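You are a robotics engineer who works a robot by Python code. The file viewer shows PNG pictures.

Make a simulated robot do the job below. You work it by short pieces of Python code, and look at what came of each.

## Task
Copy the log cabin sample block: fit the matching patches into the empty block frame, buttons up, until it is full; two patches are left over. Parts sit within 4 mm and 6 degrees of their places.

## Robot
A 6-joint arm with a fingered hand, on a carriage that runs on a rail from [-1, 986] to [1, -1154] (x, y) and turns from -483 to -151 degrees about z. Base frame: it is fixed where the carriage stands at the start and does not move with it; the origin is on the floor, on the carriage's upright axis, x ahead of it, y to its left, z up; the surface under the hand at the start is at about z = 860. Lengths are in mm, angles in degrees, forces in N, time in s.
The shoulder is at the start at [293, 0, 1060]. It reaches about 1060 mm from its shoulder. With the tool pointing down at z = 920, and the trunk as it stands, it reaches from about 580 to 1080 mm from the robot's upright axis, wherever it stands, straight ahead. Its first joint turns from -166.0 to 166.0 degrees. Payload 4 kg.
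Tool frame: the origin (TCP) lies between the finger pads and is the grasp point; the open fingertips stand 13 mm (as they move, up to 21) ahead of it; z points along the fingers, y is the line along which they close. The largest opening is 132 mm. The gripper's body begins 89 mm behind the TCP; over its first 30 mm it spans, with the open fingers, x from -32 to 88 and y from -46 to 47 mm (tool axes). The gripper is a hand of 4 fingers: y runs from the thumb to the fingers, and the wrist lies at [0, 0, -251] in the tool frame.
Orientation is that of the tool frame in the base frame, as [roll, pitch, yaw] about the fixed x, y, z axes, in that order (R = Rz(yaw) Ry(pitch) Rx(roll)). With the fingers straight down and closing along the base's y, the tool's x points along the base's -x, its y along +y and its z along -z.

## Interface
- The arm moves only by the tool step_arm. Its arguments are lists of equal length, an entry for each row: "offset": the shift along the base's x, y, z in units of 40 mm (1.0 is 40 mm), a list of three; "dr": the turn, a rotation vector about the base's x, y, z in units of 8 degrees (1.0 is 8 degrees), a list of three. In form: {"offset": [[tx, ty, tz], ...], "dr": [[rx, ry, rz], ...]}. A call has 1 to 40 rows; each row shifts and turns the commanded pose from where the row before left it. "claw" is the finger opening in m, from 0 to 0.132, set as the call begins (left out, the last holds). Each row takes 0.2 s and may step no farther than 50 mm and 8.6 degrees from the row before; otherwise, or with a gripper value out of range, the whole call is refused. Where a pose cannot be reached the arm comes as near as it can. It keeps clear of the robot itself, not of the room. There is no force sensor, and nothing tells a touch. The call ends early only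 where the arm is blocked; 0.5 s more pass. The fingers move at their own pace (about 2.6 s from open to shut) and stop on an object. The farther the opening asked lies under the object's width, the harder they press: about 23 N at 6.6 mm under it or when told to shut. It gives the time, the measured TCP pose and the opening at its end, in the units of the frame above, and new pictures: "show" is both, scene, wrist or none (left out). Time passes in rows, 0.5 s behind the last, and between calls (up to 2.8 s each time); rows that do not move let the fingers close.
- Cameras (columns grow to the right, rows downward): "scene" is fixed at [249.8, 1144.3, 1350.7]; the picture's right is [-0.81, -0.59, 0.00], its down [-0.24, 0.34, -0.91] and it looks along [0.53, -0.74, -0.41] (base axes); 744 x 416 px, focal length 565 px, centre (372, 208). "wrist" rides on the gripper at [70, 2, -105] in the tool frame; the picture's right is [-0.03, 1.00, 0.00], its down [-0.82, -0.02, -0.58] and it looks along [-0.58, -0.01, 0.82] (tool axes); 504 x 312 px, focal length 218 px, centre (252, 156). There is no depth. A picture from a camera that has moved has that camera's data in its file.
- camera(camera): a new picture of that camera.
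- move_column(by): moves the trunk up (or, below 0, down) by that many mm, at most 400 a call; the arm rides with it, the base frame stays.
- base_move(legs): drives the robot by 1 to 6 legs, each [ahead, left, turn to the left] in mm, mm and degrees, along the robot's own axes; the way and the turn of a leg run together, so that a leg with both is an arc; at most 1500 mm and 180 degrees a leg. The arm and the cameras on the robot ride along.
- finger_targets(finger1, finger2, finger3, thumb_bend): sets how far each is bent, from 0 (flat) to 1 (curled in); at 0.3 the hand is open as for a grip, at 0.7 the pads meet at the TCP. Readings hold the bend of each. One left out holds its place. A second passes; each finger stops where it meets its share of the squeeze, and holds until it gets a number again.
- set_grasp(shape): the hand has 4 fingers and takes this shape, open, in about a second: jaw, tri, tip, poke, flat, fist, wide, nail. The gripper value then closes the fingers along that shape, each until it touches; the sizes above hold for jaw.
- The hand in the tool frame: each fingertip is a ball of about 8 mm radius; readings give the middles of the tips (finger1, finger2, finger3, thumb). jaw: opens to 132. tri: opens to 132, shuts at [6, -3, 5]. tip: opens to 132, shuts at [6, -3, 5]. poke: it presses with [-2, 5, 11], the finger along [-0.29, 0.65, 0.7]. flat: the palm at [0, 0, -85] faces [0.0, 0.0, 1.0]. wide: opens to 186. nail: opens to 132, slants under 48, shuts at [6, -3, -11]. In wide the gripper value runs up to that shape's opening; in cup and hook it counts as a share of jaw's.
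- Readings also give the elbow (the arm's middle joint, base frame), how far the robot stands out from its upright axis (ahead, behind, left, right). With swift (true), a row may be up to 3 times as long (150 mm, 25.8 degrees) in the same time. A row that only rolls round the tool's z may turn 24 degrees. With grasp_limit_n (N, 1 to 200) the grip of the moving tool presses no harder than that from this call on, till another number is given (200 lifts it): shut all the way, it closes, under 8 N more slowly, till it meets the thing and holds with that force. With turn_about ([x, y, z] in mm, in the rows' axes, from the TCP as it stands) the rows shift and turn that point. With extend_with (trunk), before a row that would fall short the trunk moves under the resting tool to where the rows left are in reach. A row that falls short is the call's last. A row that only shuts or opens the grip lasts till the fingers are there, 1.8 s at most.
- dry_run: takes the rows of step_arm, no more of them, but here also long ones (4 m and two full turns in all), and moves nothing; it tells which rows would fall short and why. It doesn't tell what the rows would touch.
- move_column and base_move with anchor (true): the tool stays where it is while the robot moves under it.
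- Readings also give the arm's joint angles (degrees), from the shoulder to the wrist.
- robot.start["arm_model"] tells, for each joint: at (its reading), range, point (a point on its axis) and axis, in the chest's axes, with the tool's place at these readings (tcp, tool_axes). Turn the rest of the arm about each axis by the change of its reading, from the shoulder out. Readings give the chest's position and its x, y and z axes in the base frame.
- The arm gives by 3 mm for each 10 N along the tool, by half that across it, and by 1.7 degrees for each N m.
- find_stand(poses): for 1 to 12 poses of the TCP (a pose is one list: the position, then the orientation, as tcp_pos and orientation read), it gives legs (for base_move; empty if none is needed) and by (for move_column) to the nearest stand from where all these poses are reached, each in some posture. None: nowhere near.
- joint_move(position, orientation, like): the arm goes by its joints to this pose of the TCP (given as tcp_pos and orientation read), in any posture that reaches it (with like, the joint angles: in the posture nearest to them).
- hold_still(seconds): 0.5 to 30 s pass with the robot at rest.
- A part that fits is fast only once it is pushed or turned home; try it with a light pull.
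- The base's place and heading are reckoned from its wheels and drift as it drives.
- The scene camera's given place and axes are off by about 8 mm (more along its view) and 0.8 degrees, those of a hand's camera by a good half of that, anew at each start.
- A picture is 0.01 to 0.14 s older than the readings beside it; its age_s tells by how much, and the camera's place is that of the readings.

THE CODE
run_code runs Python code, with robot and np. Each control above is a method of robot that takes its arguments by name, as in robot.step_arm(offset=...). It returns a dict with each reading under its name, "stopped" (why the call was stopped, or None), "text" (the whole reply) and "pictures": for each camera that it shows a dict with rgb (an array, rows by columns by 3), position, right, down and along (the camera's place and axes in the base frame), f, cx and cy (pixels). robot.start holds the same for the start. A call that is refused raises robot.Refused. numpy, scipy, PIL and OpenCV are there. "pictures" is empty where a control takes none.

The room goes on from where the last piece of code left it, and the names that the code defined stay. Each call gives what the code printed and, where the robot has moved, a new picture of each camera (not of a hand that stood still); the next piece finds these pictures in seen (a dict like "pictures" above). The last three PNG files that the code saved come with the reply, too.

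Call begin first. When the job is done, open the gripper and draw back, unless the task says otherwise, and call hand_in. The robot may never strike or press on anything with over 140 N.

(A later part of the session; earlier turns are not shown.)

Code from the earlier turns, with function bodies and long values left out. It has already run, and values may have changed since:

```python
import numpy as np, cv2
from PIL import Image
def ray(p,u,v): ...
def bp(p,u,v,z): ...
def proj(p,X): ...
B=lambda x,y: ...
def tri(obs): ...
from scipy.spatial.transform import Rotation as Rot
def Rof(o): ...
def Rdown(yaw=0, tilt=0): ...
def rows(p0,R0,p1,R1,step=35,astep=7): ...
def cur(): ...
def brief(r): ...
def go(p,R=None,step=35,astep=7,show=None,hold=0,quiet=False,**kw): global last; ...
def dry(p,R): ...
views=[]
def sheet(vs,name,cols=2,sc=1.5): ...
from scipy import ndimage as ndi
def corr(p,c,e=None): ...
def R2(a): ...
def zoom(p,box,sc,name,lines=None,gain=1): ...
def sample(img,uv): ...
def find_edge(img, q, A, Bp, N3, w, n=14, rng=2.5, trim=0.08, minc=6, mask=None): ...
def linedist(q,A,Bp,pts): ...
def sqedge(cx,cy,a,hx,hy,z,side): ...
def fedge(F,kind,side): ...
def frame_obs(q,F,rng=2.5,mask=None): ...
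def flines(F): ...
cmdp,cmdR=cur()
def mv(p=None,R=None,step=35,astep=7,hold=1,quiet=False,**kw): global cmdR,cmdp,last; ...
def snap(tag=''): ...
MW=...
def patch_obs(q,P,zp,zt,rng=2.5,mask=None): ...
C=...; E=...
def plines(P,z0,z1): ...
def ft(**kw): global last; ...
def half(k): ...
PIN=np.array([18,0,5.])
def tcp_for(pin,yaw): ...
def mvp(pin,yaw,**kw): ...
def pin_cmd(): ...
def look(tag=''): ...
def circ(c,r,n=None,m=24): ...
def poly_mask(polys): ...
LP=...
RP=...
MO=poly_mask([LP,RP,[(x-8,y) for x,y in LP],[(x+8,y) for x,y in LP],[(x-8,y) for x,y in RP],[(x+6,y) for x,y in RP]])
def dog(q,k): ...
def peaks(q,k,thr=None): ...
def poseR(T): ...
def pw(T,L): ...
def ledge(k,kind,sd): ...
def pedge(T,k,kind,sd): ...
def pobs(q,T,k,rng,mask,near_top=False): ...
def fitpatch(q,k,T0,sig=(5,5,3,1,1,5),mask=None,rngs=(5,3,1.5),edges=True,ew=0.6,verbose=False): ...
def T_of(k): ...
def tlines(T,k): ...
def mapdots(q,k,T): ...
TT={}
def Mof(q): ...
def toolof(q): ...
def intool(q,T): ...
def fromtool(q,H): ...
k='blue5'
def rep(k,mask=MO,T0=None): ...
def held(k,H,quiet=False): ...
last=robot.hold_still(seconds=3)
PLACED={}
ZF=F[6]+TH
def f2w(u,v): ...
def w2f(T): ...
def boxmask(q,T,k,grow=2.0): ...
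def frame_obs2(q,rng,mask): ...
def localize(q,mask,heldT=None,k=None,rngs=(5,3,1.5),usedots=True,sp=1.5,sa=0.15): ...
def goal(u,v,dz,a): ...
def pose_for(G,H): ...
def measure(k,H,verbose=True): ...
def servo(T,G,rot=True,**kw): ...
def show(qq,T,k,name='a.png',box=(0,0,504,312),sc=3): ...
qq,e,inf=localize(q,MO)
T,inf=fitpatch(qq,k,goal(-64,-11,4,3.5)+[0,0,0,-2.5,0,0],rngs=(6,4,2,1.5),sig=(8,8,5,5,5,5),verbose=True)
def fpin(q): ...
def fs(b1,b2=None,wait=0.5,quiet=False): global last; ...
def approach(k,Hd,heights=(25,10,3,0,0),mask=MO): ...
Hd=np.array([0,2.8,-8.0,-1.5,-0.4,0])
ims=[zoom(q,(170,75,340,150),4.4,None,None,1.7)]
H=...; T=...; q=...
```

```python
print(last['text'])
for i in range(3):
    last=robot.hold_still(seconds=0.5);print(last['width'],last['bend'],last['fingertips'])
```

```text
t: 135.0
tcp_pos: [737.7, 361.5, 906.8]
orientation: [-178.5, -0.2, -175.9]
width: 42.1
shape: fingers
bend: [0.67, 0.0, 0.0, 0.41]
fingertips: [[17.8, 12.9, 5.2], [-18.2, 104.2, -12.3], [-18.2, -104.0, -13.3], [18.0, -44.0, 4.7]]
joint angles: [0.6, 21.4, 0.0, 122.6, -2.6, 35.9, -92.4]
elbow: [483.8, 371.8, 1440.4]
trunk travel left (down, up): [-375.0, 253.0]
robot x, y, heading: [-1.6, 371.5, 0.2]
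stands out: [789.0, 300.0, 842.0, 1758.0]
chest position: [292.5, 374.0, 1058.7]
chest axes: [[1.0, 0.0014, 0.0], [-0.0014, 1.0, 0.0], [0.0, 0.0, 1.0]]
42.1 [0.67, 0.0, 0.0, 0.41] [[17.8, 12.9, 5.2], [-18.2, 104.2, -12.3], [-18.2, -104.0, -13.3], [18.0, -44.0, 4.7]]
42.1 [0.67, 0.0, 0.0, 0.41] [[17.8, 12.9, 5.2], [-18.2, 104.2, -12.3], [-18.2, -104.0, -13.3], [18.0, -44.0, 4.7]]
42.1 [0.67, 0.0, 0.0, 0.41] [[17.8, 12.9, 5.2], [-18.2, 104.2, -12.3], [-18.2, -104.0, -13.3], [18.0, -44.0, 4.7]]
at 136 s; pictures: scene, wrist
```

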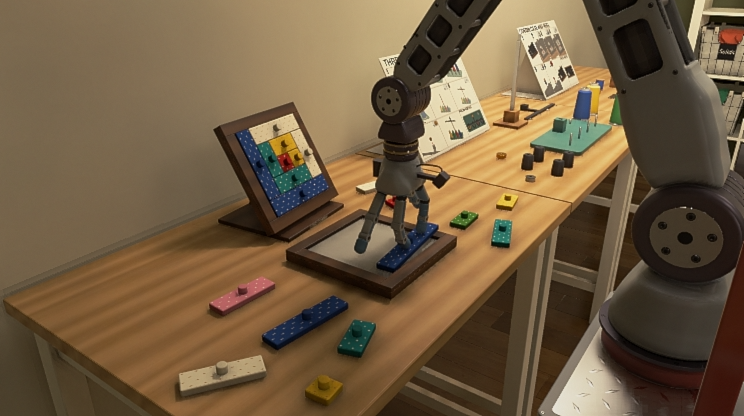

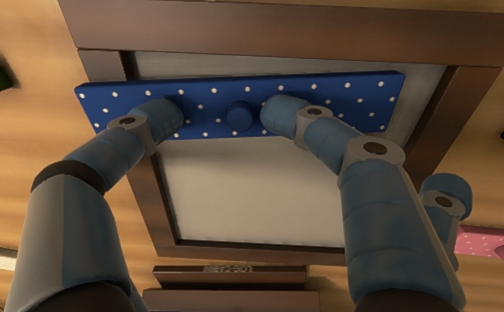

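```python
mv(cmdp+[0,0,30],step=10,hold=1)
last=robot.set_grasp(shape='jaw');mv(claw=0.028,hold=12,quiet=True,grasp_limit_n=8)
print(last['width'],last['bend'],last['fingertips'])
LP2=[(195,165),(215,150),(236,152),(238,180),(205,203),(165,240),(165,312),(130,312),(135,210)]
RP2=[(268,152),(290,148),(312,160),(360,215),(360,312),(335,312),(335,240),(300,203),(268,178)]
sh=lambda P,d:[(x+d,y) for x,y in P]
MO=poly_mask([LP,RP,sh(LP,-8),sh(LP,8),sh(RP,-8),sh(RP,6),LP2,RP2,sh(LP2,-14),sh(RP2,14)])
MC=poly_mask([LP,RP,sh(LP,12),sh(RP,-14),LP2,RP2,sh(LP2,16),sh(RP2,-16),sh(LP2,-8),sh(RP2,8)])
q=look();qq,e,inf=localize(q,MO,TT[k],k);print(e.round(2),inf)
T,inf=fitpatch(qq,k,TT[k]+[0,-4,0,0,0,0],mask=MO,rngs=(8,5,3,1.5),sig=(8,8,2,1,1,5),verbose=True);print(w2f(T).round(2));TT[k]=T
a=zoom(qq,(0,0,504,312),3,None,tlines(T,k),1.4);a[cv2.resize(MO.astype(np.uint8),(1512,936),interpolation=cv2.INTER_NEAREST)>0,1]+=25;Image.fromarray(a).save('a.png')
```

```text
t 137.5 cmd [738.5 363.  937.8] err [ 0.4 -0.8 -0.6] [ 0.07  0.   -0.21] w 42.1
27.5 [0.62, 0.62, 0.61, 0.62] [[17.8, 21.4, 4.8], [-18.0, 21.7, 4.7], [-18.0, -22.1, 4.9], [17.7, -22.0, 4.9]]
[ 0.52  1.09  0.14  0.02 -0.07 -0.04] [('ot0', 34, 0.09), ('it0', 35, -0.07), ('ot1', 15, 0.05), ('it1', 12, 0.06), ('it2', 38, 0.01), ('ot3', 6, 0.12)]
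blue5 [721.37 356.07 894.81  -3.02  -0.28   4.62] {'nd': 26, 'rd': 0.09, 'e': [('t0', 7, -0.1), ('t1', 8, -0.31), ('b2', 43, -0.18), ('t3', 8, -0.33)]}
[-62.62 -24.42   6.42  -3.02  -0.28   3.93]
at 143 s; pictures: scene, wrist, a.png
```

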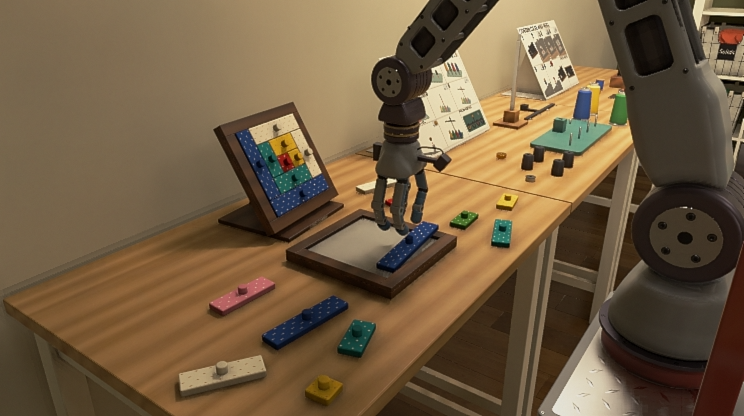

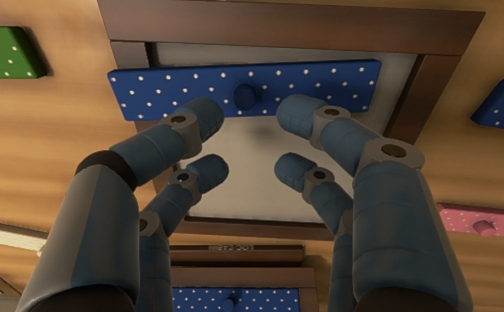

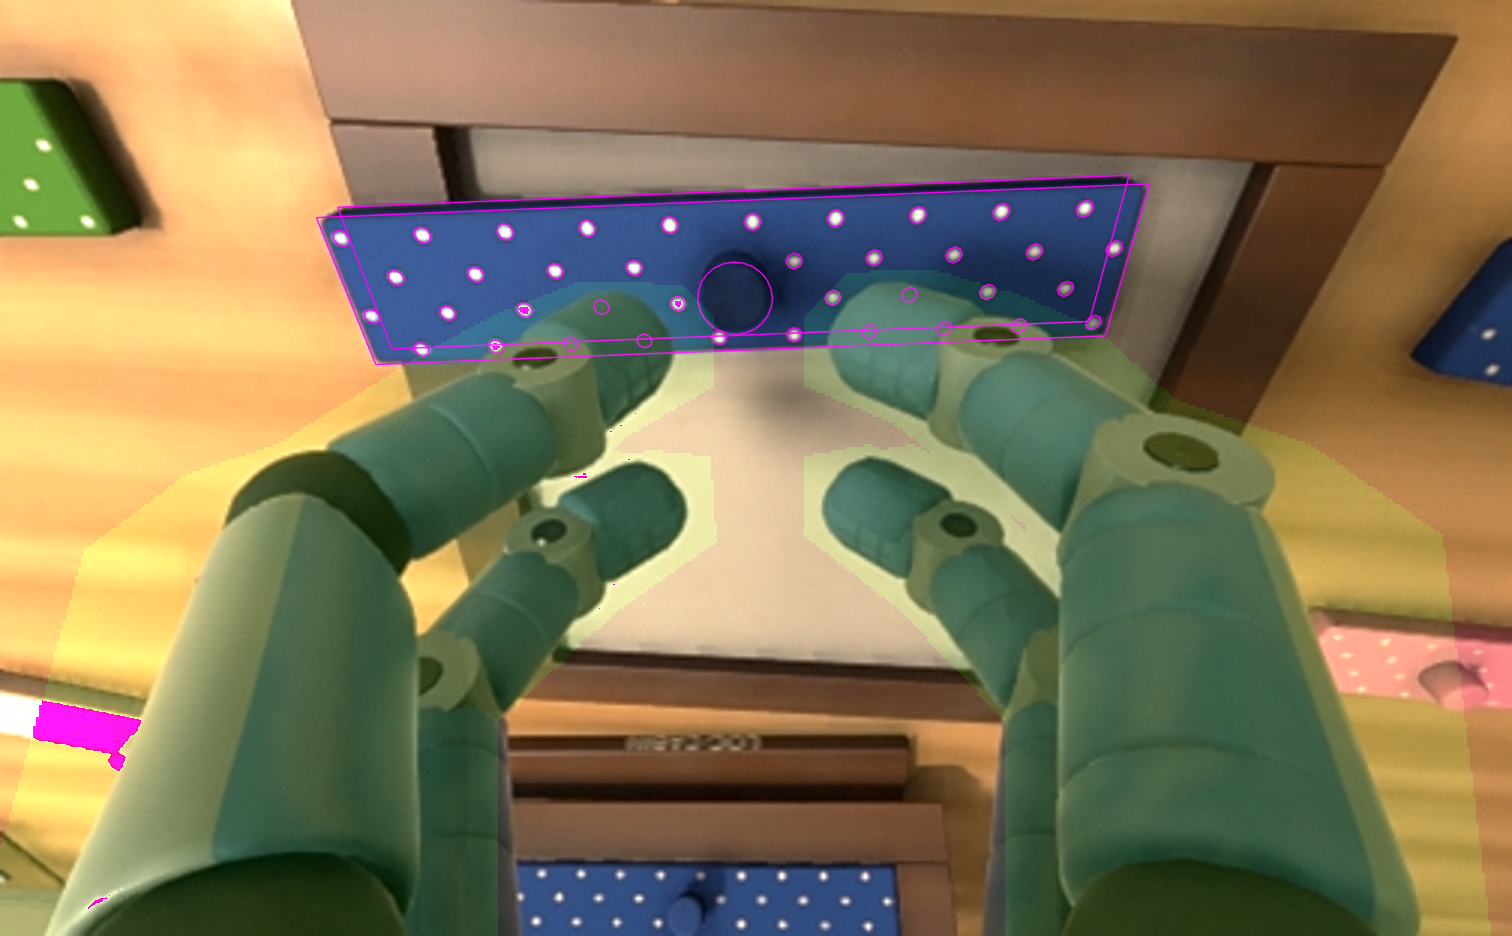

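```python
def hand(): print('   hand',last['width'],last['bend'],last['fingertips'])
Hd=np.array([0,1.0,-8.4,0,-0.4,0])
q,T,H=approach(k,Hd,heights=(25,10,3,0))
ims=[zoom(q,(170,75,340,210),4.4,None,None,1.7)]
mv(claw=0.008,hold=6,quiet=True,grasp_limit_n=8);hand();q,T,H=held(k,H);ims.append(zoom(q,(170,75,340,210),4.4,None,None,1.7))
mv(hold=5,quiet=True);hand();q,T,H=held(k,H);ims.append(zoom(q,(170,75,340,210),4.4,None,None,1.7))
mv(cmdp+[0,0,8],step=4,hold=2,quiet=True);hand();q,T,H=held(k,H);ims.append(zoom(q,(170,75,340,210),4.4,None,None,1.7))
Image.fromarray(np.vstack([np.hstack(ims[i:i+2]) for i in range(0,4,2)])).save('a.png')
```

```text
rel [ -1.36   1.8  -33.49  -0.33  -0.2    0.09] 25 0.1
  rel [  0.65   1.05 -18.62   0.35  -0.31   0.07] 21 0.12
  rel [ -0.56   0.95 -11.04   0.33  -0.35   0.08] 19 0.13
  rel [ 0.17  1.32 -7.96  0.34 -0.27  0.08] 19 0.11
   hand 10.2 [0.67, 0.71, 0.72, 0.66] [[17.3, 12.1, 5.2], [-17.6, 7.1, 3.3], [-18.2, -5.5, 3.2], [18.5, -12.8, 4.5]]
  held [ 0.41  0.94 -7.53  0.65  0.44  0.04] 19 0.13 [0.67, 0.71, 0.72, 0.66] 10.2
   hand 9.8 [0.67, 0.7, 0.71, 0.66] [[17.3, 12.1, 5.2], [-17.7, 8.7, 3.0], [-18.3, -5.5, 2.4], [18.5, -12.8, 4.5]]
  held [ 0.49  0.94 -7.88  0.36  0.12  0.08] 20 0.21 [0.67, 0.7, 0.71, 0.66] 9.8
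   hand 9.1 [0.66, 0.69, 0.7, 0.67] [[17.4, 13.6, 6.0], [-17.5, 9.7, 3.1], [-17.5, -7.5, 3.8], [18.5, -12.8, 4.5]]
  held [ 0.48  0.78 -8.62 -1.42  0.85  0.07] 19 0.13 [0.66, 0.69, 0.7, 0.67] 9.1
at 152 s; pictures: scene, wrist, a.png
```

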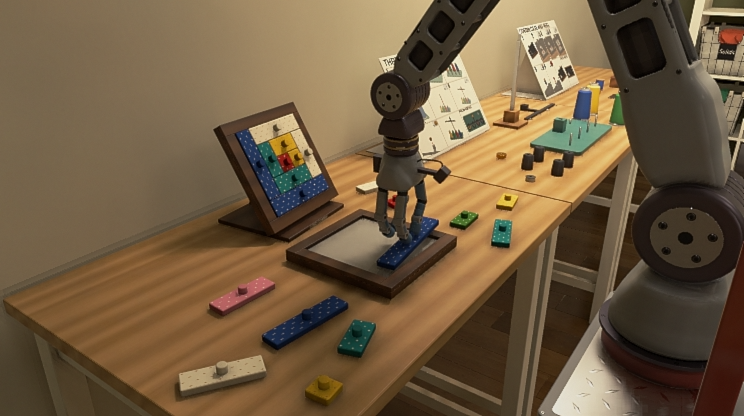

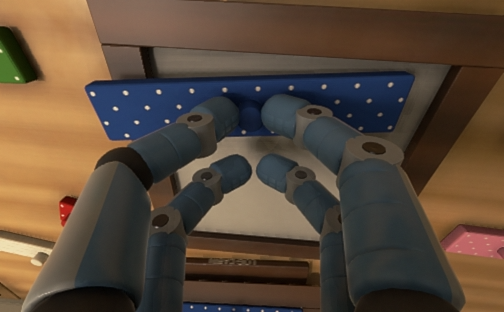

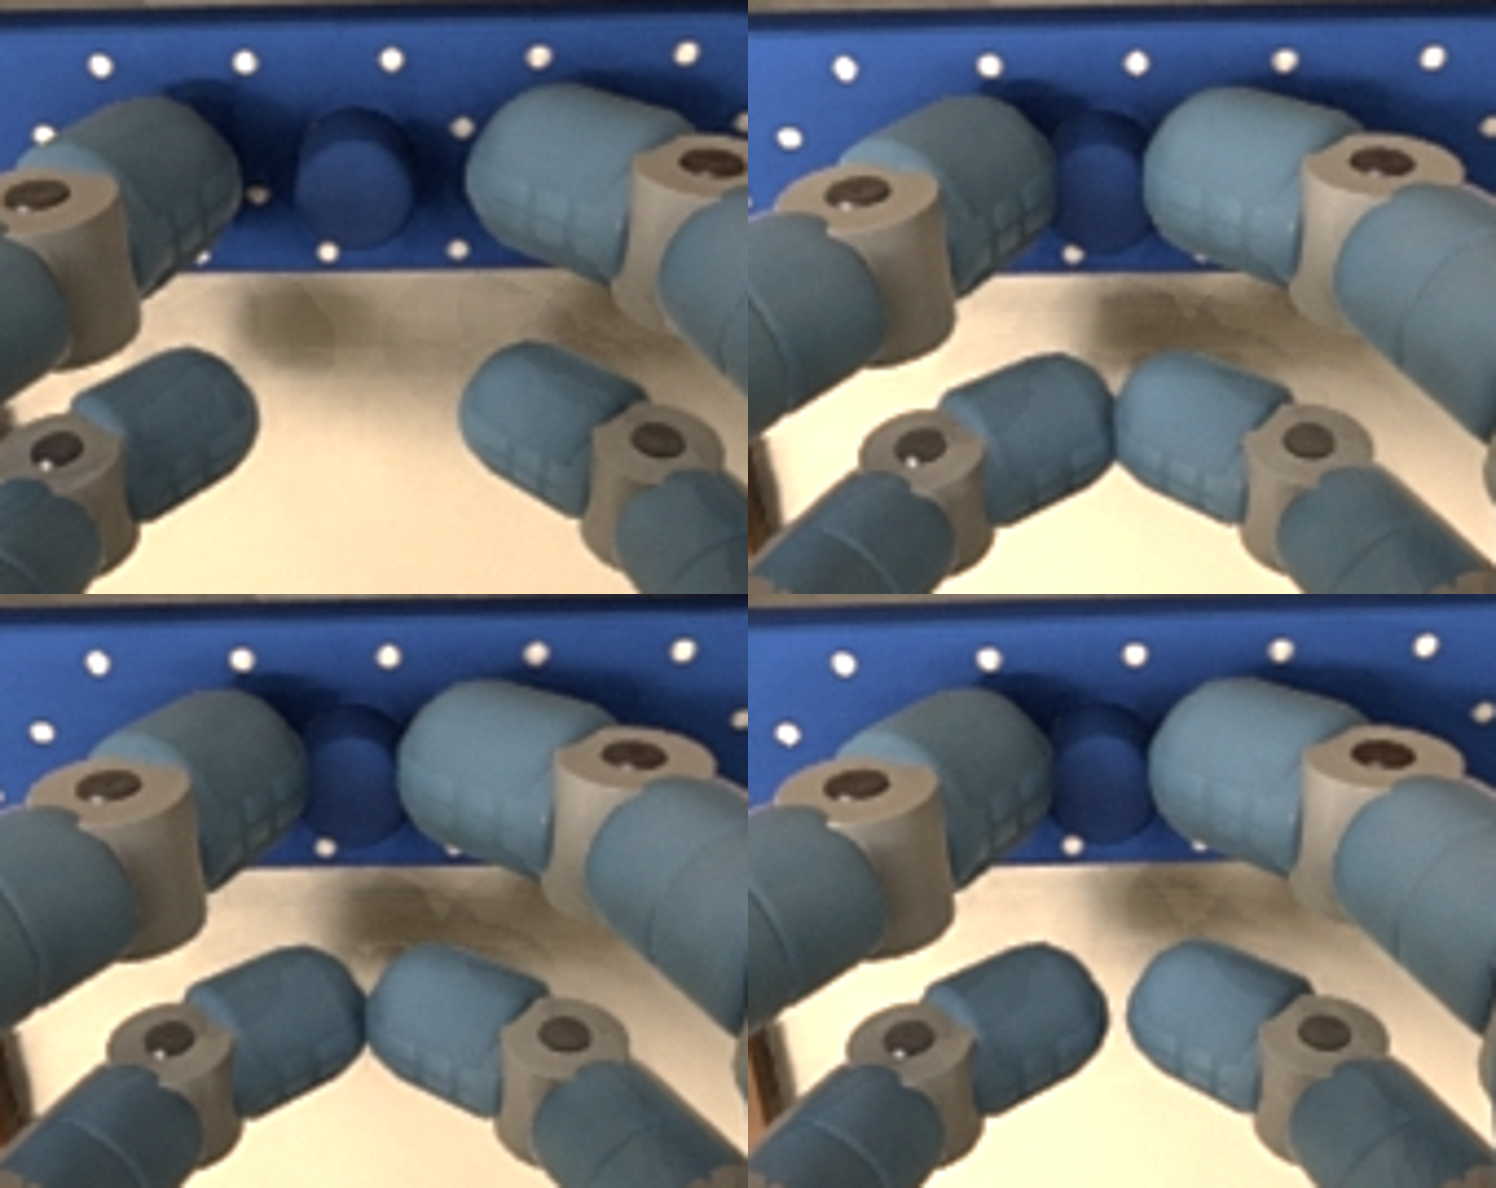

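```python
def held(k,H,quiet=False):
    q=look(k);T,inf=fitpatch(q,k,fromtool(q,H),mask=MC,sig=(3,3,3,3,3,3));H2=intool(q,T)
    if not quiet: print('  held',H2.round(2),inf['nd'],inf['rd'],last['bend'],last['width'])
    if last['width']<5 or (inf['rd'] or 9)>0.6: print(inf);hand();raise RuntimeError('lost the patch?')
    return q,T,H2
for i in range(2):
    last=robot.hold_still(seconds=2);q,T,H=held(k,H)
qq,T,H=measure(k,H)
servo(T,goal(-66,-10,13,0),step=4,astep=1.5);qq,T,H=measure(k,H)
servo(T,goal(-70.5,0,12,0),step=4,astep=1.5);qq,T,H=measure(k,H);show(qq,T,k);
```

```text
held [ 0.51  0.95 -8.79 -1.04  1.47  0.06] 19 0.13 [0.66, 0.68, 0.7, 0.67] 8.4
  held [ 0.55  1.12 -8.85 -1.37  2.32  0.04] 19 0.15 [0.66, 0.68, 0.7, 0.67] 9.4
  in frame [-62.77 -23.89  13.98  -4.78   2.43   3.71] H [ 0.55  1.12 -8.85 -1.37  2.32  0.05] [0.66, 0.68, 0.7, 0.67] 9.4
     e [-0.53 -0.46 -0.22 -0.1  -0.04 -0.02] [('ot0', 27, 0.15), ('it0', 32, -0.14), ('ot1', 11, 0.05), ('it1', 11, 0.03), ('it2', 38, 0.01), ('ot3', 7, -0.08), ('it3', 3, 0.8)]
  in frame [-65.76 -10.37  12.43   0.37   0.92  -0.18] H [ 0.55  0.92 -8.78 -1.02  3.17 -0.01] [0.67, 0.69, 0.71, 0.67] 8.9
     e [-0.03  1.21 -0.28  0.06  0.05  0.04] [('ot0', 28, 0.14), ('it0', 31, -0.08), ('ot1', 15, 0.02), ('it2', 38, -0.03), ('ot3', 13, 0.03)]
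  in frame [-70.48  -0.35  11.55   1.51   0.91  -0.11] H [ 0.57  0.97 -8.97  0.28  3.86  0.11] [0.67, 0.7, 0.71, 0.67] 7.8
     e [-0.51 -0.05  0.06  0.01 -0.07 -0.06] [('ot0', 25, 0.13), ('it0', 32, -0.13), ('ot1', 14, -0.0), ('it2', 17, -0.04), ('ot3', 13, 0.04)]
at 159 s; pictures: scene, wrist, a.png
```

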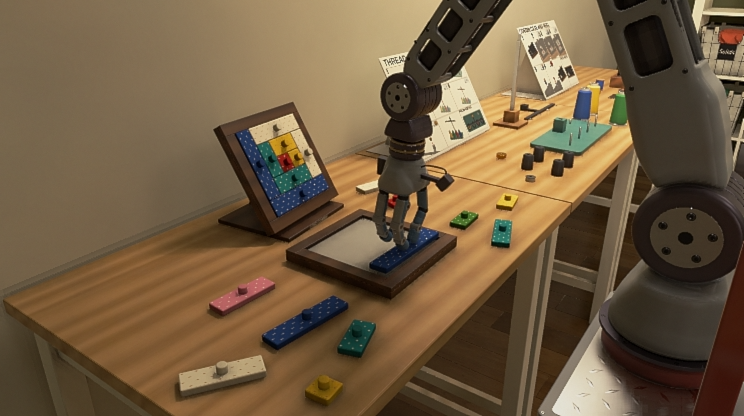

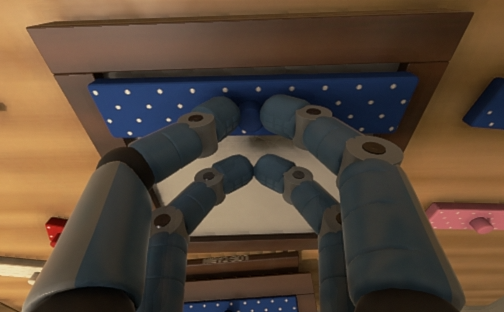

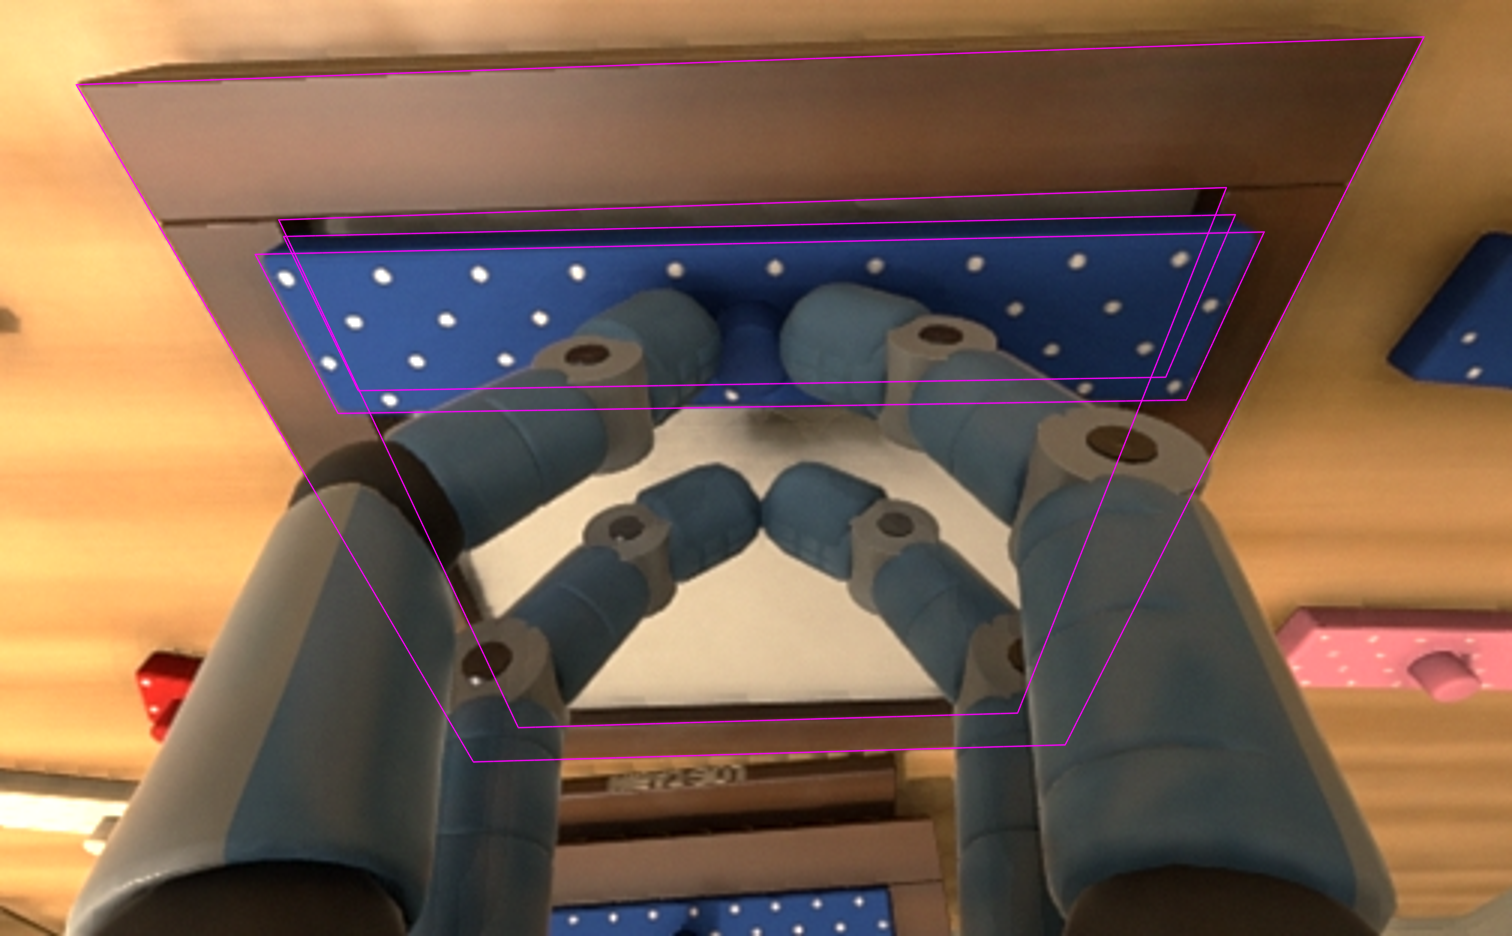

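```python
servo(T,goal(-70.8,0,6,0),step=3,astep=1.5);qq,T,H=measure(k,H)
if abs(w2f(T)[1])<1 and w2f(T)[2]<7:
    servo(T,goal(-71.5,0,1.5,0),step=3,astep=1.5);qq,T,H=measure(k,H)
show(qq,T,k);
```

```text
in frame [-70.39   0.41   5.9   -0.78   0.92   0.18] H [ 0.56  1.06 -9.4  -0.65  4.83 -0.01] [0.66, 0.7, 0.71, 0.68] 7.2
     e [ 0.85  0.25  0.45  0.03 -0.    0.06] [('ot0', 20, 0.07), ('it0', 32, -0.05), ('ot1', 13, -0.06), ('ot3', 13, 0.03)]
  in frame [-70.64   0.29   1.98   0.05  -0.24   0.86] H [ 1.08  0.79 -9.16 -0.58  4.73  0.56] [0.67, 0.7, 0.71, 0.68] 7.3
     e [ 0.14 -0.4   0.28  0.02  0.08  0.02] [('ot0', 11, 0.2), ('it0', 32, -0.07), ('ot1', 13, 0.0), ('ot3', 13, 0.02)]
at 162 s; pictures: scene, wrist, a.png
```

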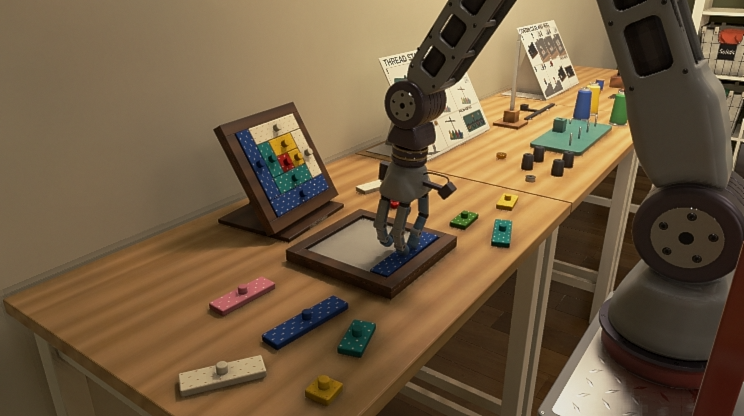

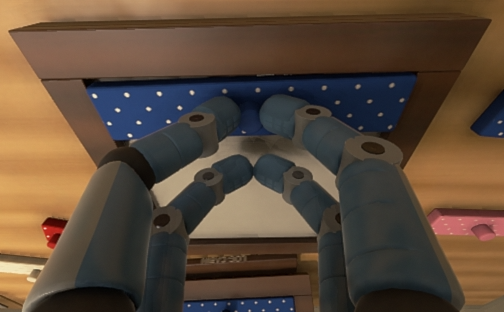

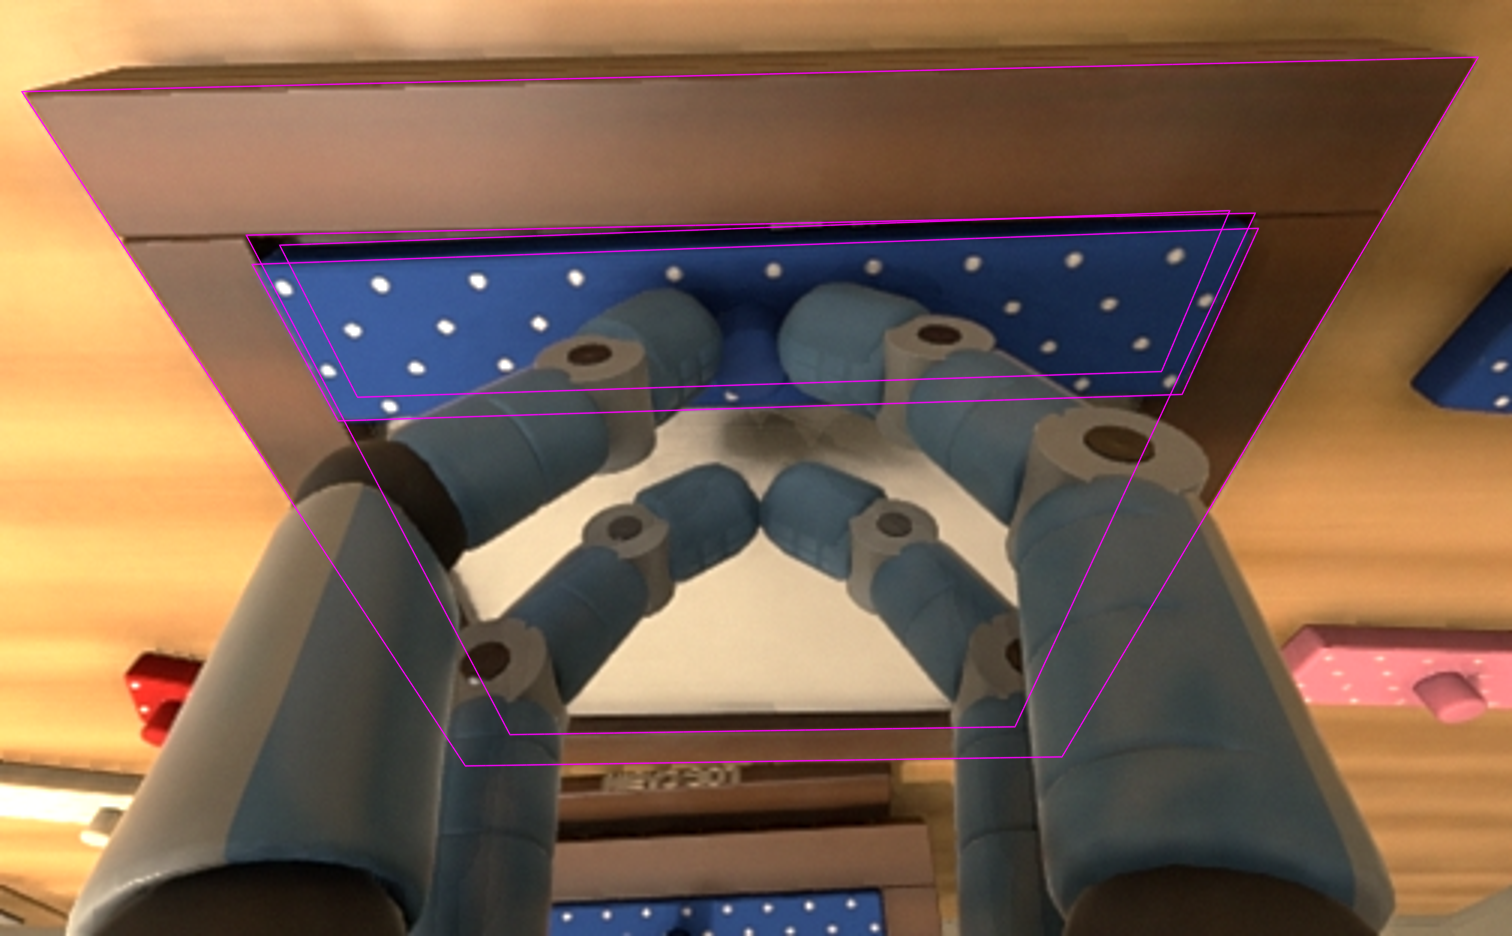

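```python
ZF0=ZF;ZF=ZF0+1.9
servo(T,goal(-73.0,0,0.5,0),step=1.5,astep=1);qq,T,H=measure(k,H)
show(qq,T,k);
```

```text
in frame [-72.83  -0.4    0.13   0.03  -0.19  -0.02] H [ 1.37  0.95 -9.31 -0.42  4.52  0.86] [0.67, 0.7, 0.71, 0.68] 6.4
     e [-0.06 -0.34 -0.48  0.04  0.11 -0.01] [('ot0', 15, 0.3), ('it0', 32, -0.03), ('ot1', 13, -0.0), ('ot3', 12, 0.01)]
at 163 s; pictures: scene, wrist, a.png
```

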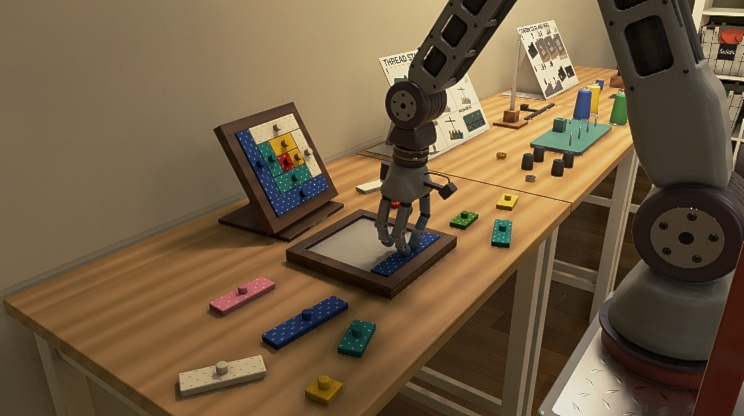

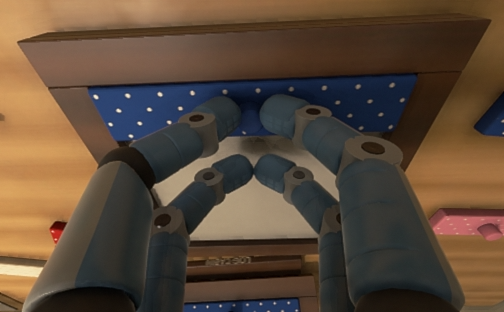

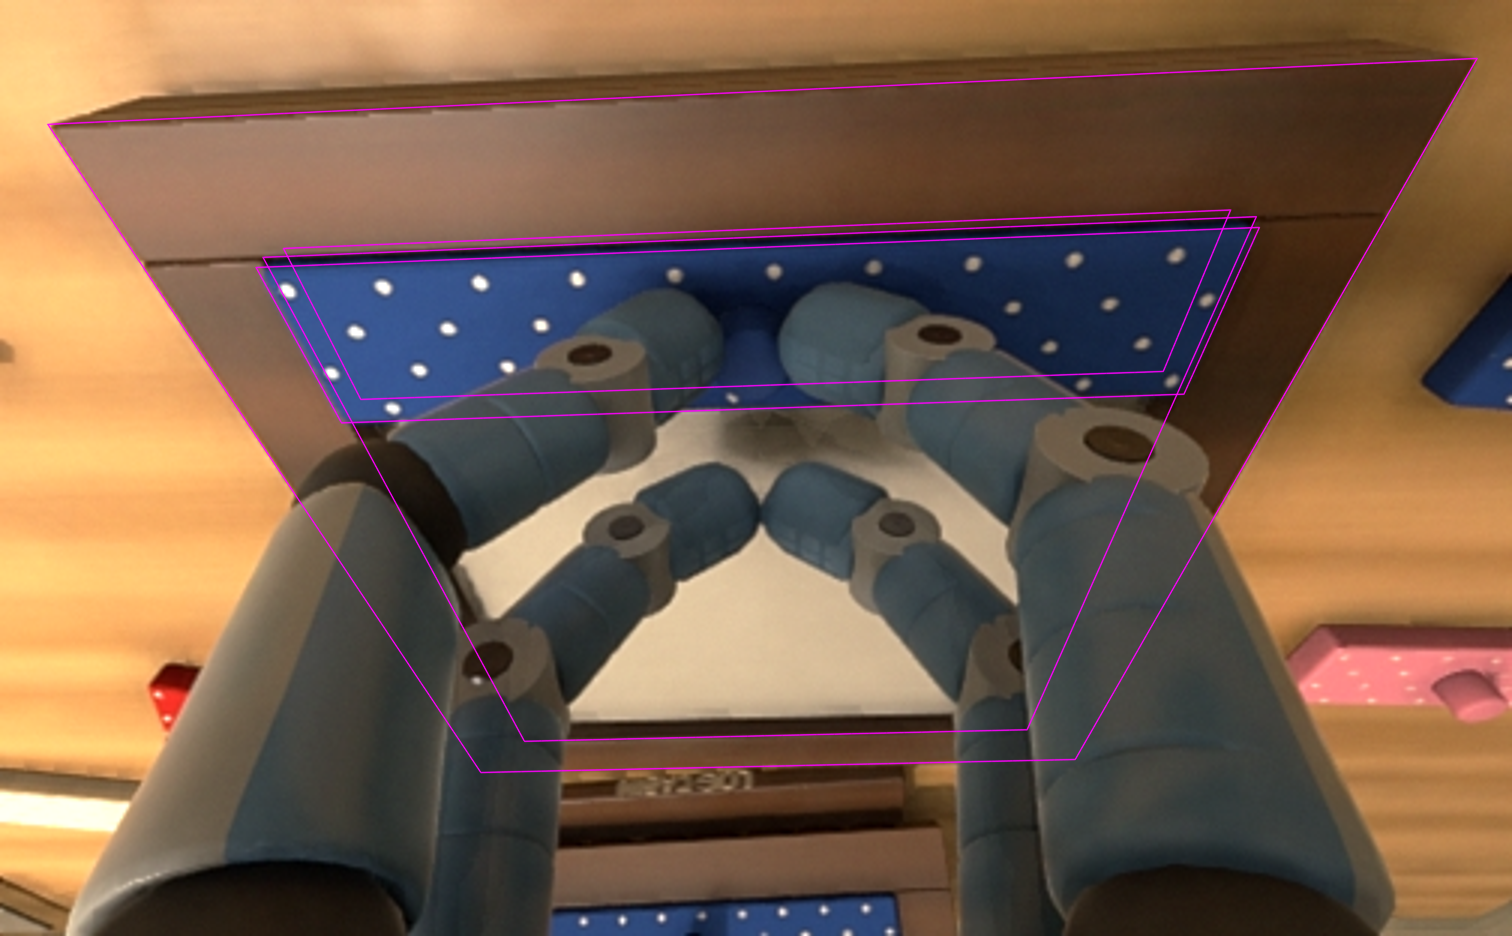

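```python
def release(k,T,w=0.024,rise=40):
    mv(claw=w,hold=5,quiet=True);hand()
    mv(cmdp+[0,0,14],step=5,hold=0,quiet=True);mv(cmdp+[0,0,rise-14],step=15,hold=2,quiet=True)
    return recheck(k,T)
def recheck(k,T):
    PLACED.pop(k,None)
    q=look(k+' placed');qq,e,inf=localize(q,MO,T,k);print(e.round(2),inf)
    T,inf=fitpatch(qq,k,T,mask=MO,sig=(2,2,1,1,1,2),rngs=(4,2.5,1.5),edges=False);print('placed',k,w2f(T).round(2),inf);PLACED[k]=T
    return qq,T
qq,T=release(k,T);show(qq,T,k);
```

```text
hand 24.3 [0.63, 0.63, 0.63, 0.62] [[17.9, 19.5, 4.9], [-18.3, 19.7, 5.5], [-17.5, -19.2, 4.5], [17.2, -20.9, 4.7]]
[ 0.62  0.29 -1.2   0.03  0.05  0.01] [('ot0', 32, 0.08), ('it0', 33, -0.08), ('ot1', 15, -0.04), ('ot3', 13, 0.02)]
placed blue5 [-72.59  -0.16  -0.11  -0.04  -0.31  -0.01] {'nd': 28, 'rd': 0.1, 'e': []}
at 168 s; pictures: scene, wrist, a.png
```

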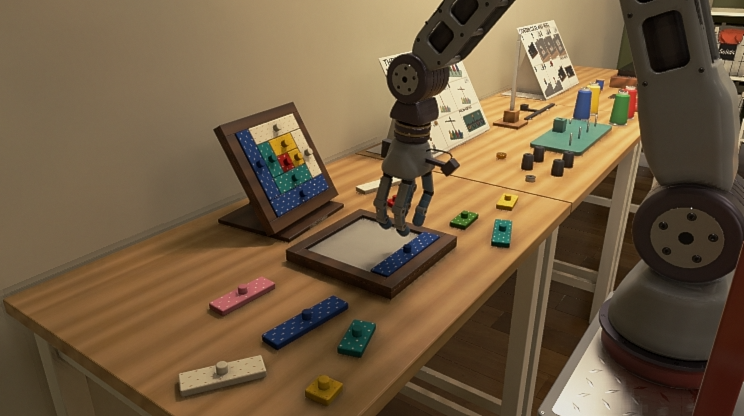

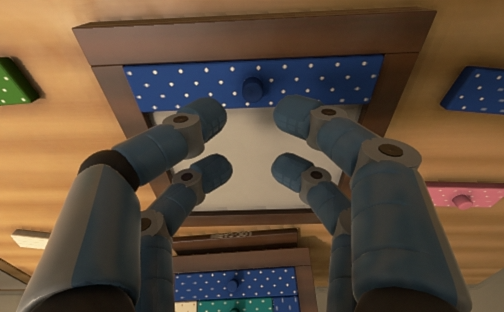

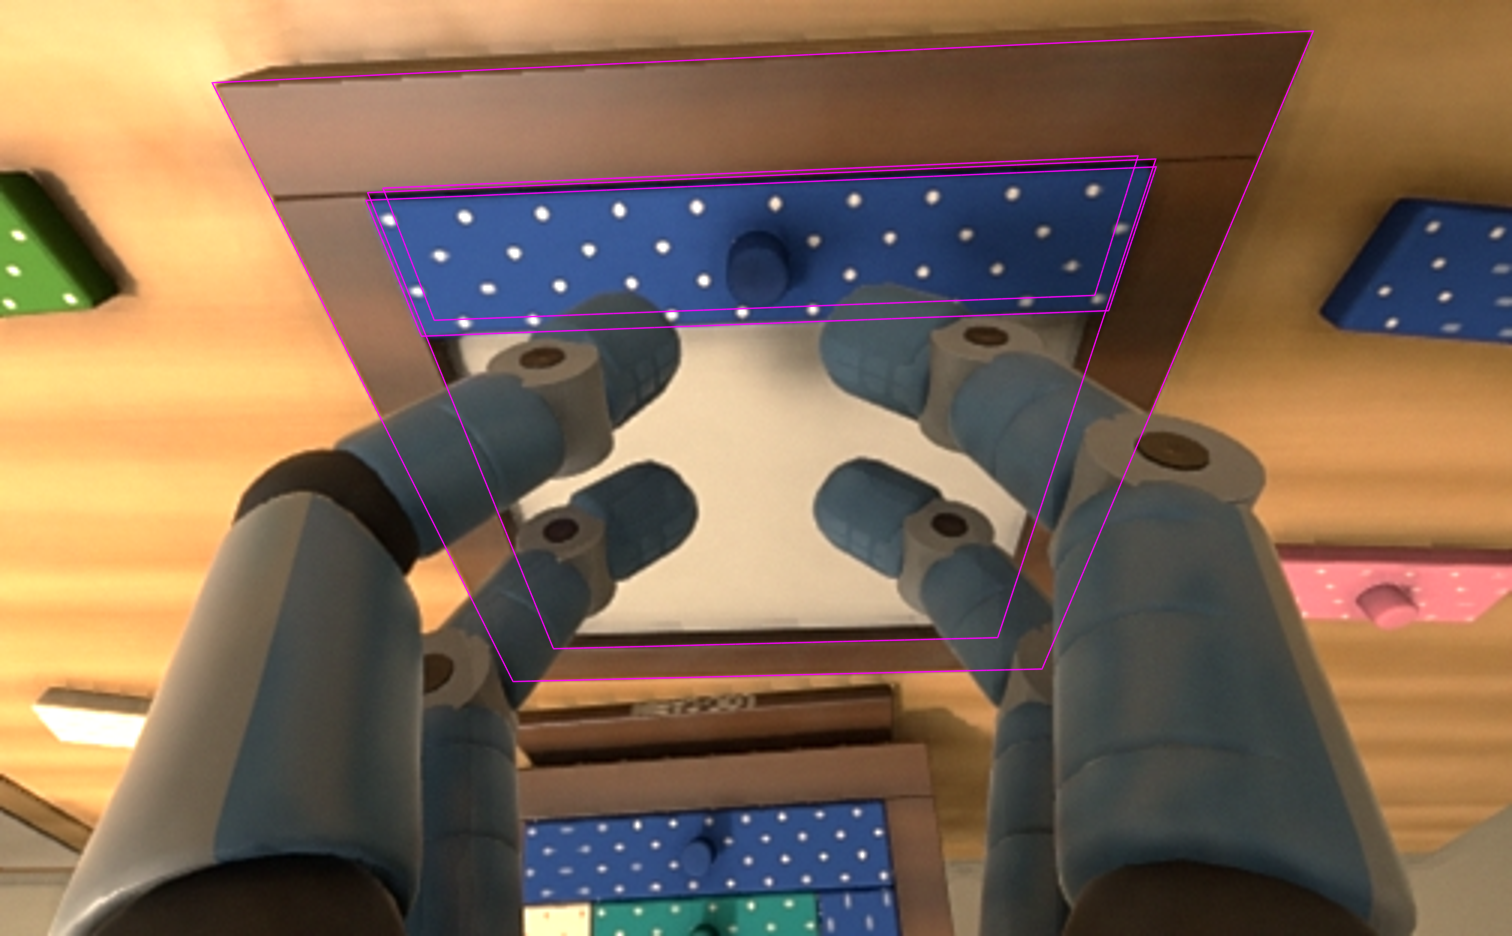

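```python
k='blue4'
mv(cmdp+[0,0,10],claw=0.028,hold=0,quiet=True)
Hd=np.array([0,1.0,-8.0,0,-0.4,0])
q,T,H=approach(k,Hd,heights=(50,10,3,0));TT[k]=T
mv(claw=0.011,hold=8,quiet=True,grasp_limit_n=4);hand();q,T,H=held(k,H)
mv(cmdp+[0,0,4],step=4,hold=2,quiet=True);hand();q,T,H=held(k,H)
for i in range(4):
    last=robot.hold_still(seconds=2);q,T,H=held(k,H)
hand()
zoom(q,(170,75,340,210),6,'a.png',None,1.7);
```

```text
rel [  0.21   1.54 -56.84   0.15  -0.58   0.38] 24 0.07
  rel [ -0.33   1.07 -18.23   0.07  -0.72  -0.12] 14 0.08
  rel [ -0.3    1.09 -10.67   0.04  -0.66  -0.14] 12 0.09
  rel [-0.36  1.07 -7.61  0.03 -0.6  -0.15] 13 0.09
   hand 13.4 [0.67, 0.7, 0.7, 0.66] [[18.4, 13.3, 5.2], [-18.1, 10.3, 2.8], [-18.1, -10.6, 3.0], [17.4, -13.7, 4.3]]
  held [-0.04  0.35 -7.6   0.01 -0.65 -0.09] 12 0.11 [0.67, 0.7, 0.7, 0.66] 13.4
   hand 11.8 [0.67, 0.7, 0.7, 0.66] [[18.4, 13.3, 5.2], [-17.4, 8.6, 2.7], [-18.0, -7.7, 2.8], [17.4, -13.7, 4.3]]
  held [-0.06  0.4  -7.59  0.95 -0.27 -0.13] 12 0.11 [0.67, 0.7, 0.7, 0.66] 11.8
  held [ 0.03  0.37 -8.4   0.21  0.22 -0.09] 12 0.11 [0.67, 0.7, 0.7, 0.66] 9.9
  held [ 0.06  0.55 -9.03  0.26  0.45 -0.08] 12 0.11 [0.66, 0.67, 0.67, 0.67] 10.3
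  held [ 0.06  0.55 -9.03  0.25  0.48 -0.08] 12 0.11 [0.66, 0.67, 0.67, 0.67] 10.3
  held [ 0.05  0.55 -9.03  0.26  0.47 -0.09] 12 0.12 [0.66, 0.67, 0.67, 0.67] 10.3
   hand 10.3 [0.66, 0.67, 0.67, 0.67] [[17.9, 13.8, 6.1], [-17.6, 13.8, 4.3], [-18.5, -12.0, 4.8], [18.2, -13.4, 5.9]]
at 186 s; pictures: scene, wrist, a.png
```

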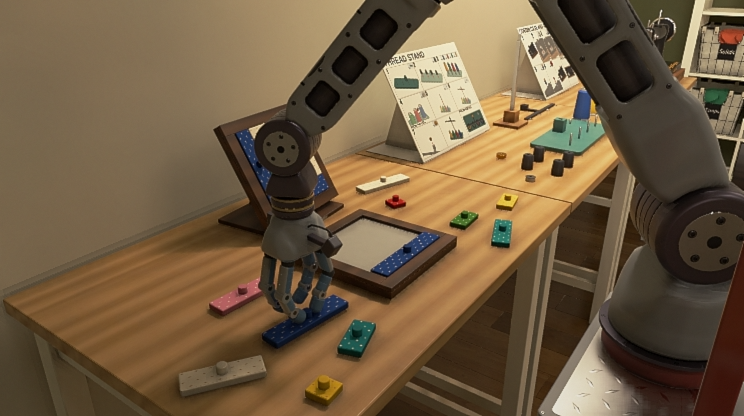

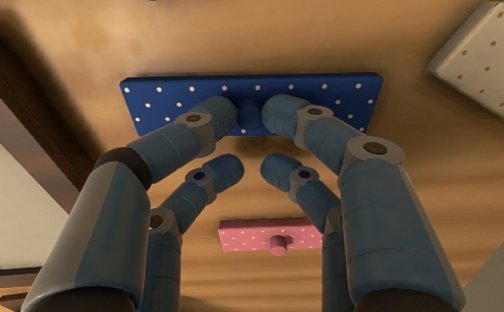

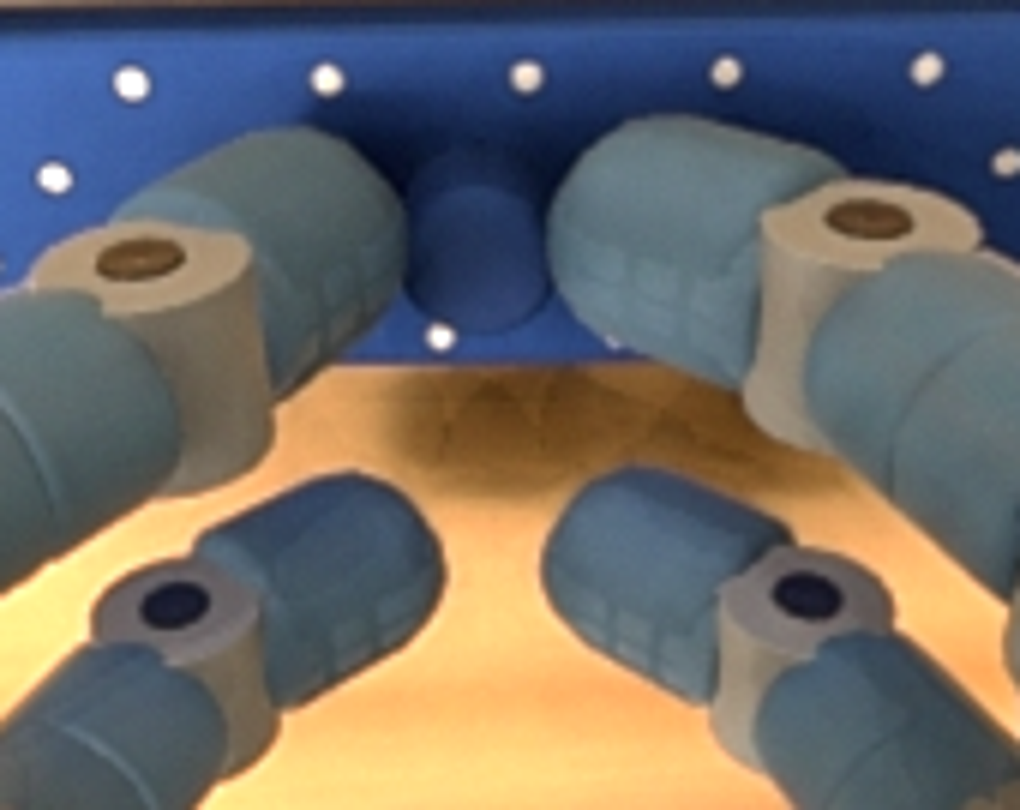

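```python
def smooth(wps,vmax=16,amax=4.5,hold=1):
    # wps: list of (tcp position, rotation); the pinch point runs on straight lines with eased ends
    global last,cmdp,cmdR
    o=[];d=[];p0,R0=cmdp.copy(),cmdR
    for p1,R1 in wps:
        a=p0+R0.apply(PIN);b=p1+R1.apply(PIN);rv=(R1*R0.inv()).as_rotvec(degrees=True)
        n=int(max(2,np.ceil(1.3*np.linalg.norm(b-a)/vmax),np.ceil(1.3*np.linalg.norm(rv)/amax)))
        t=(np.arange(n)+.5)/n;w=np.minimum(1,np.minimum(t,1-t)/0.22);ss=np.cumsum(w)/w.sum();pp,Rp=p0,R0
        for s_ in ss:
            Rn=Rot.from_rotvec(rv*s_,degrees=True)*R0;pn=a+(b-a)*s_-Rn.apply(PIN)
            o.append(list((pn-pp)/40));d.append(list((Rn*Rp.inv()).as_rotvec(degrees=True)/8));pp,Rp=pn,Rn
        p0,R0=p1,R1
    o+=[[0,0,0]]*hold;d+=[[0,0,0]]*hold
    while o:
        last=robot.step_arm(offset=o[:40],dr=d[:40]);o=o[40:];d=d[40:]
        if last['stopped']: print(last['text']);cmdp,cmdR=cur();raise RuntimeError('stopped')
    cmdp,cmdR=np.array(p0,float),R0
    ep=np.array(last['tcp_pos'])-cmdp
    if np.linalg.norm(ep)>8: print(last['text']);raise RuntimeError('far from the command')
def shifted(dp,dyaw=0):
    R=Rot.from_euler('z',dyaw,degrees=True)*cmdR;return pin_cmd()+np.array(dp)-R.apply(PIN),R
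for dp,dy in[([0,-35,0],0),([0,35,0],0),([25,0,0],-15),([-25,0,0],15)]:
    smooth([shifted(dp,dy)]);q,T,H=held(k,H)
print(last['t'])
```

```text
held [ 0.02  0.56 -9.    0.09  0.72 -0.12] 12 0.1 [0.66, 0.67, 0.67, 0.67] 10.3
  held [ 0.07  0.56 -9.07  0.24  0.63 -0.08] 12 0.11 [0.66, 0.67, 0.67, 0.67] 10.3
  held [ 0.07  0.54 -9.11  0.16  0.91 -0.1 ] 12 0.13 [0.66, 0.67, 0.67, 0.67] 10.3
  held [-0.03  0.55 -9.1   0.23  1.27 -0.02] 12 0.11 [0.66, 0.67, 0.67, 0.67] 10.3
190.6
at 191 s; pictures: scene, wrist
```

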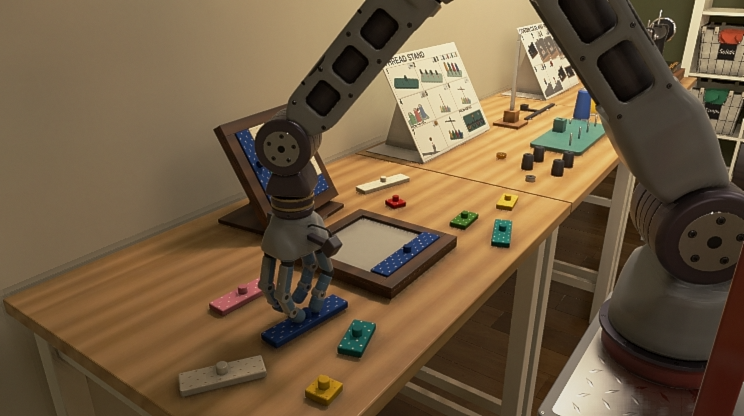

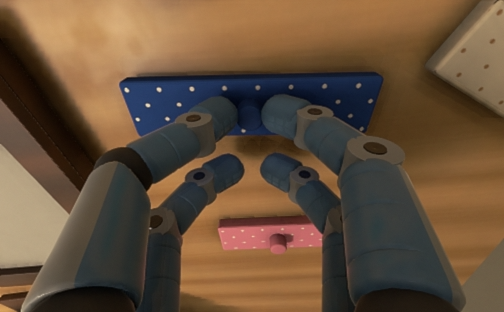

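```python
def w2g(T,a): 
    v=w2f(T);v[5]-=a;return v
def measure(k,H,verbose=True):
    q,T,H=held(k,H,quiet=True);qq,e,inf=localize(q,MC,T,k);T=fromtool(qq,H)
    print('  in frame',w2f(T).round(2),'H',H.round(2),last['bend'],last['width'],'t',last['t'])
    if verbose: print('     e',e.round(2),inf)
    return qq,T,H
def carry(k,H,G,via=()):
    p,R=pose_for(G,H);zt=(p+R.apply(PIN))[2]
    smooth([shifted([0,0,zt-pin_cmd()[2]])],vmax=10,hold=0)
    smooth([pose_for(g,H) for g in via]+[(p,R)],hold=2)
carry(k,H,goal(17.7,70.5,18,-90));qq,T,H=measure(k,H)
servo(T,goal(17.7,70.5,12,-90),step=4,astep=1.5);qq,T,H=measure(k,H);show(qq,T,k);
```

```text
in frame [ 16.73  69.44  16.07  -0.59   0.17 -90.59] H [-0.01  0.59 -9.15  0.1   1.45 -0.12] [0.66, 0.67, 0.67, 0.67] 10.3 t 197.0
     e [ 0.51  1.08 -0.46 -0.    0.32 -0.3 ] [('ot0', 13, 0.02), ('it1', 30, 0.06), ('ot2', 15, -0.35), ('ot3', 29, 0.12), ('it3', 31, -0.11), ('dots', 7, 1.15)]
  in frame [ 18.16  71.42  12.29   0.07   0.17 -90.04] H [-0.03  0.58 -9.16  0.09  1.6  -0.12] [0.66, 0.67, 0.67, 0.67] 10.3 t 197.9
     e [-0.38  0.2   0.   -0.05  0.31 -0.2 ] [('ot0', 12, 0.01), ('it1', 31, 0.06), ('ot2', 15, -0.41), ('ot3', 29, -0.1), ('it3', 32, -0.01), ('dots', 7, 1.14)]
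at 198 s; pictures: scene, wrist, a.png
```

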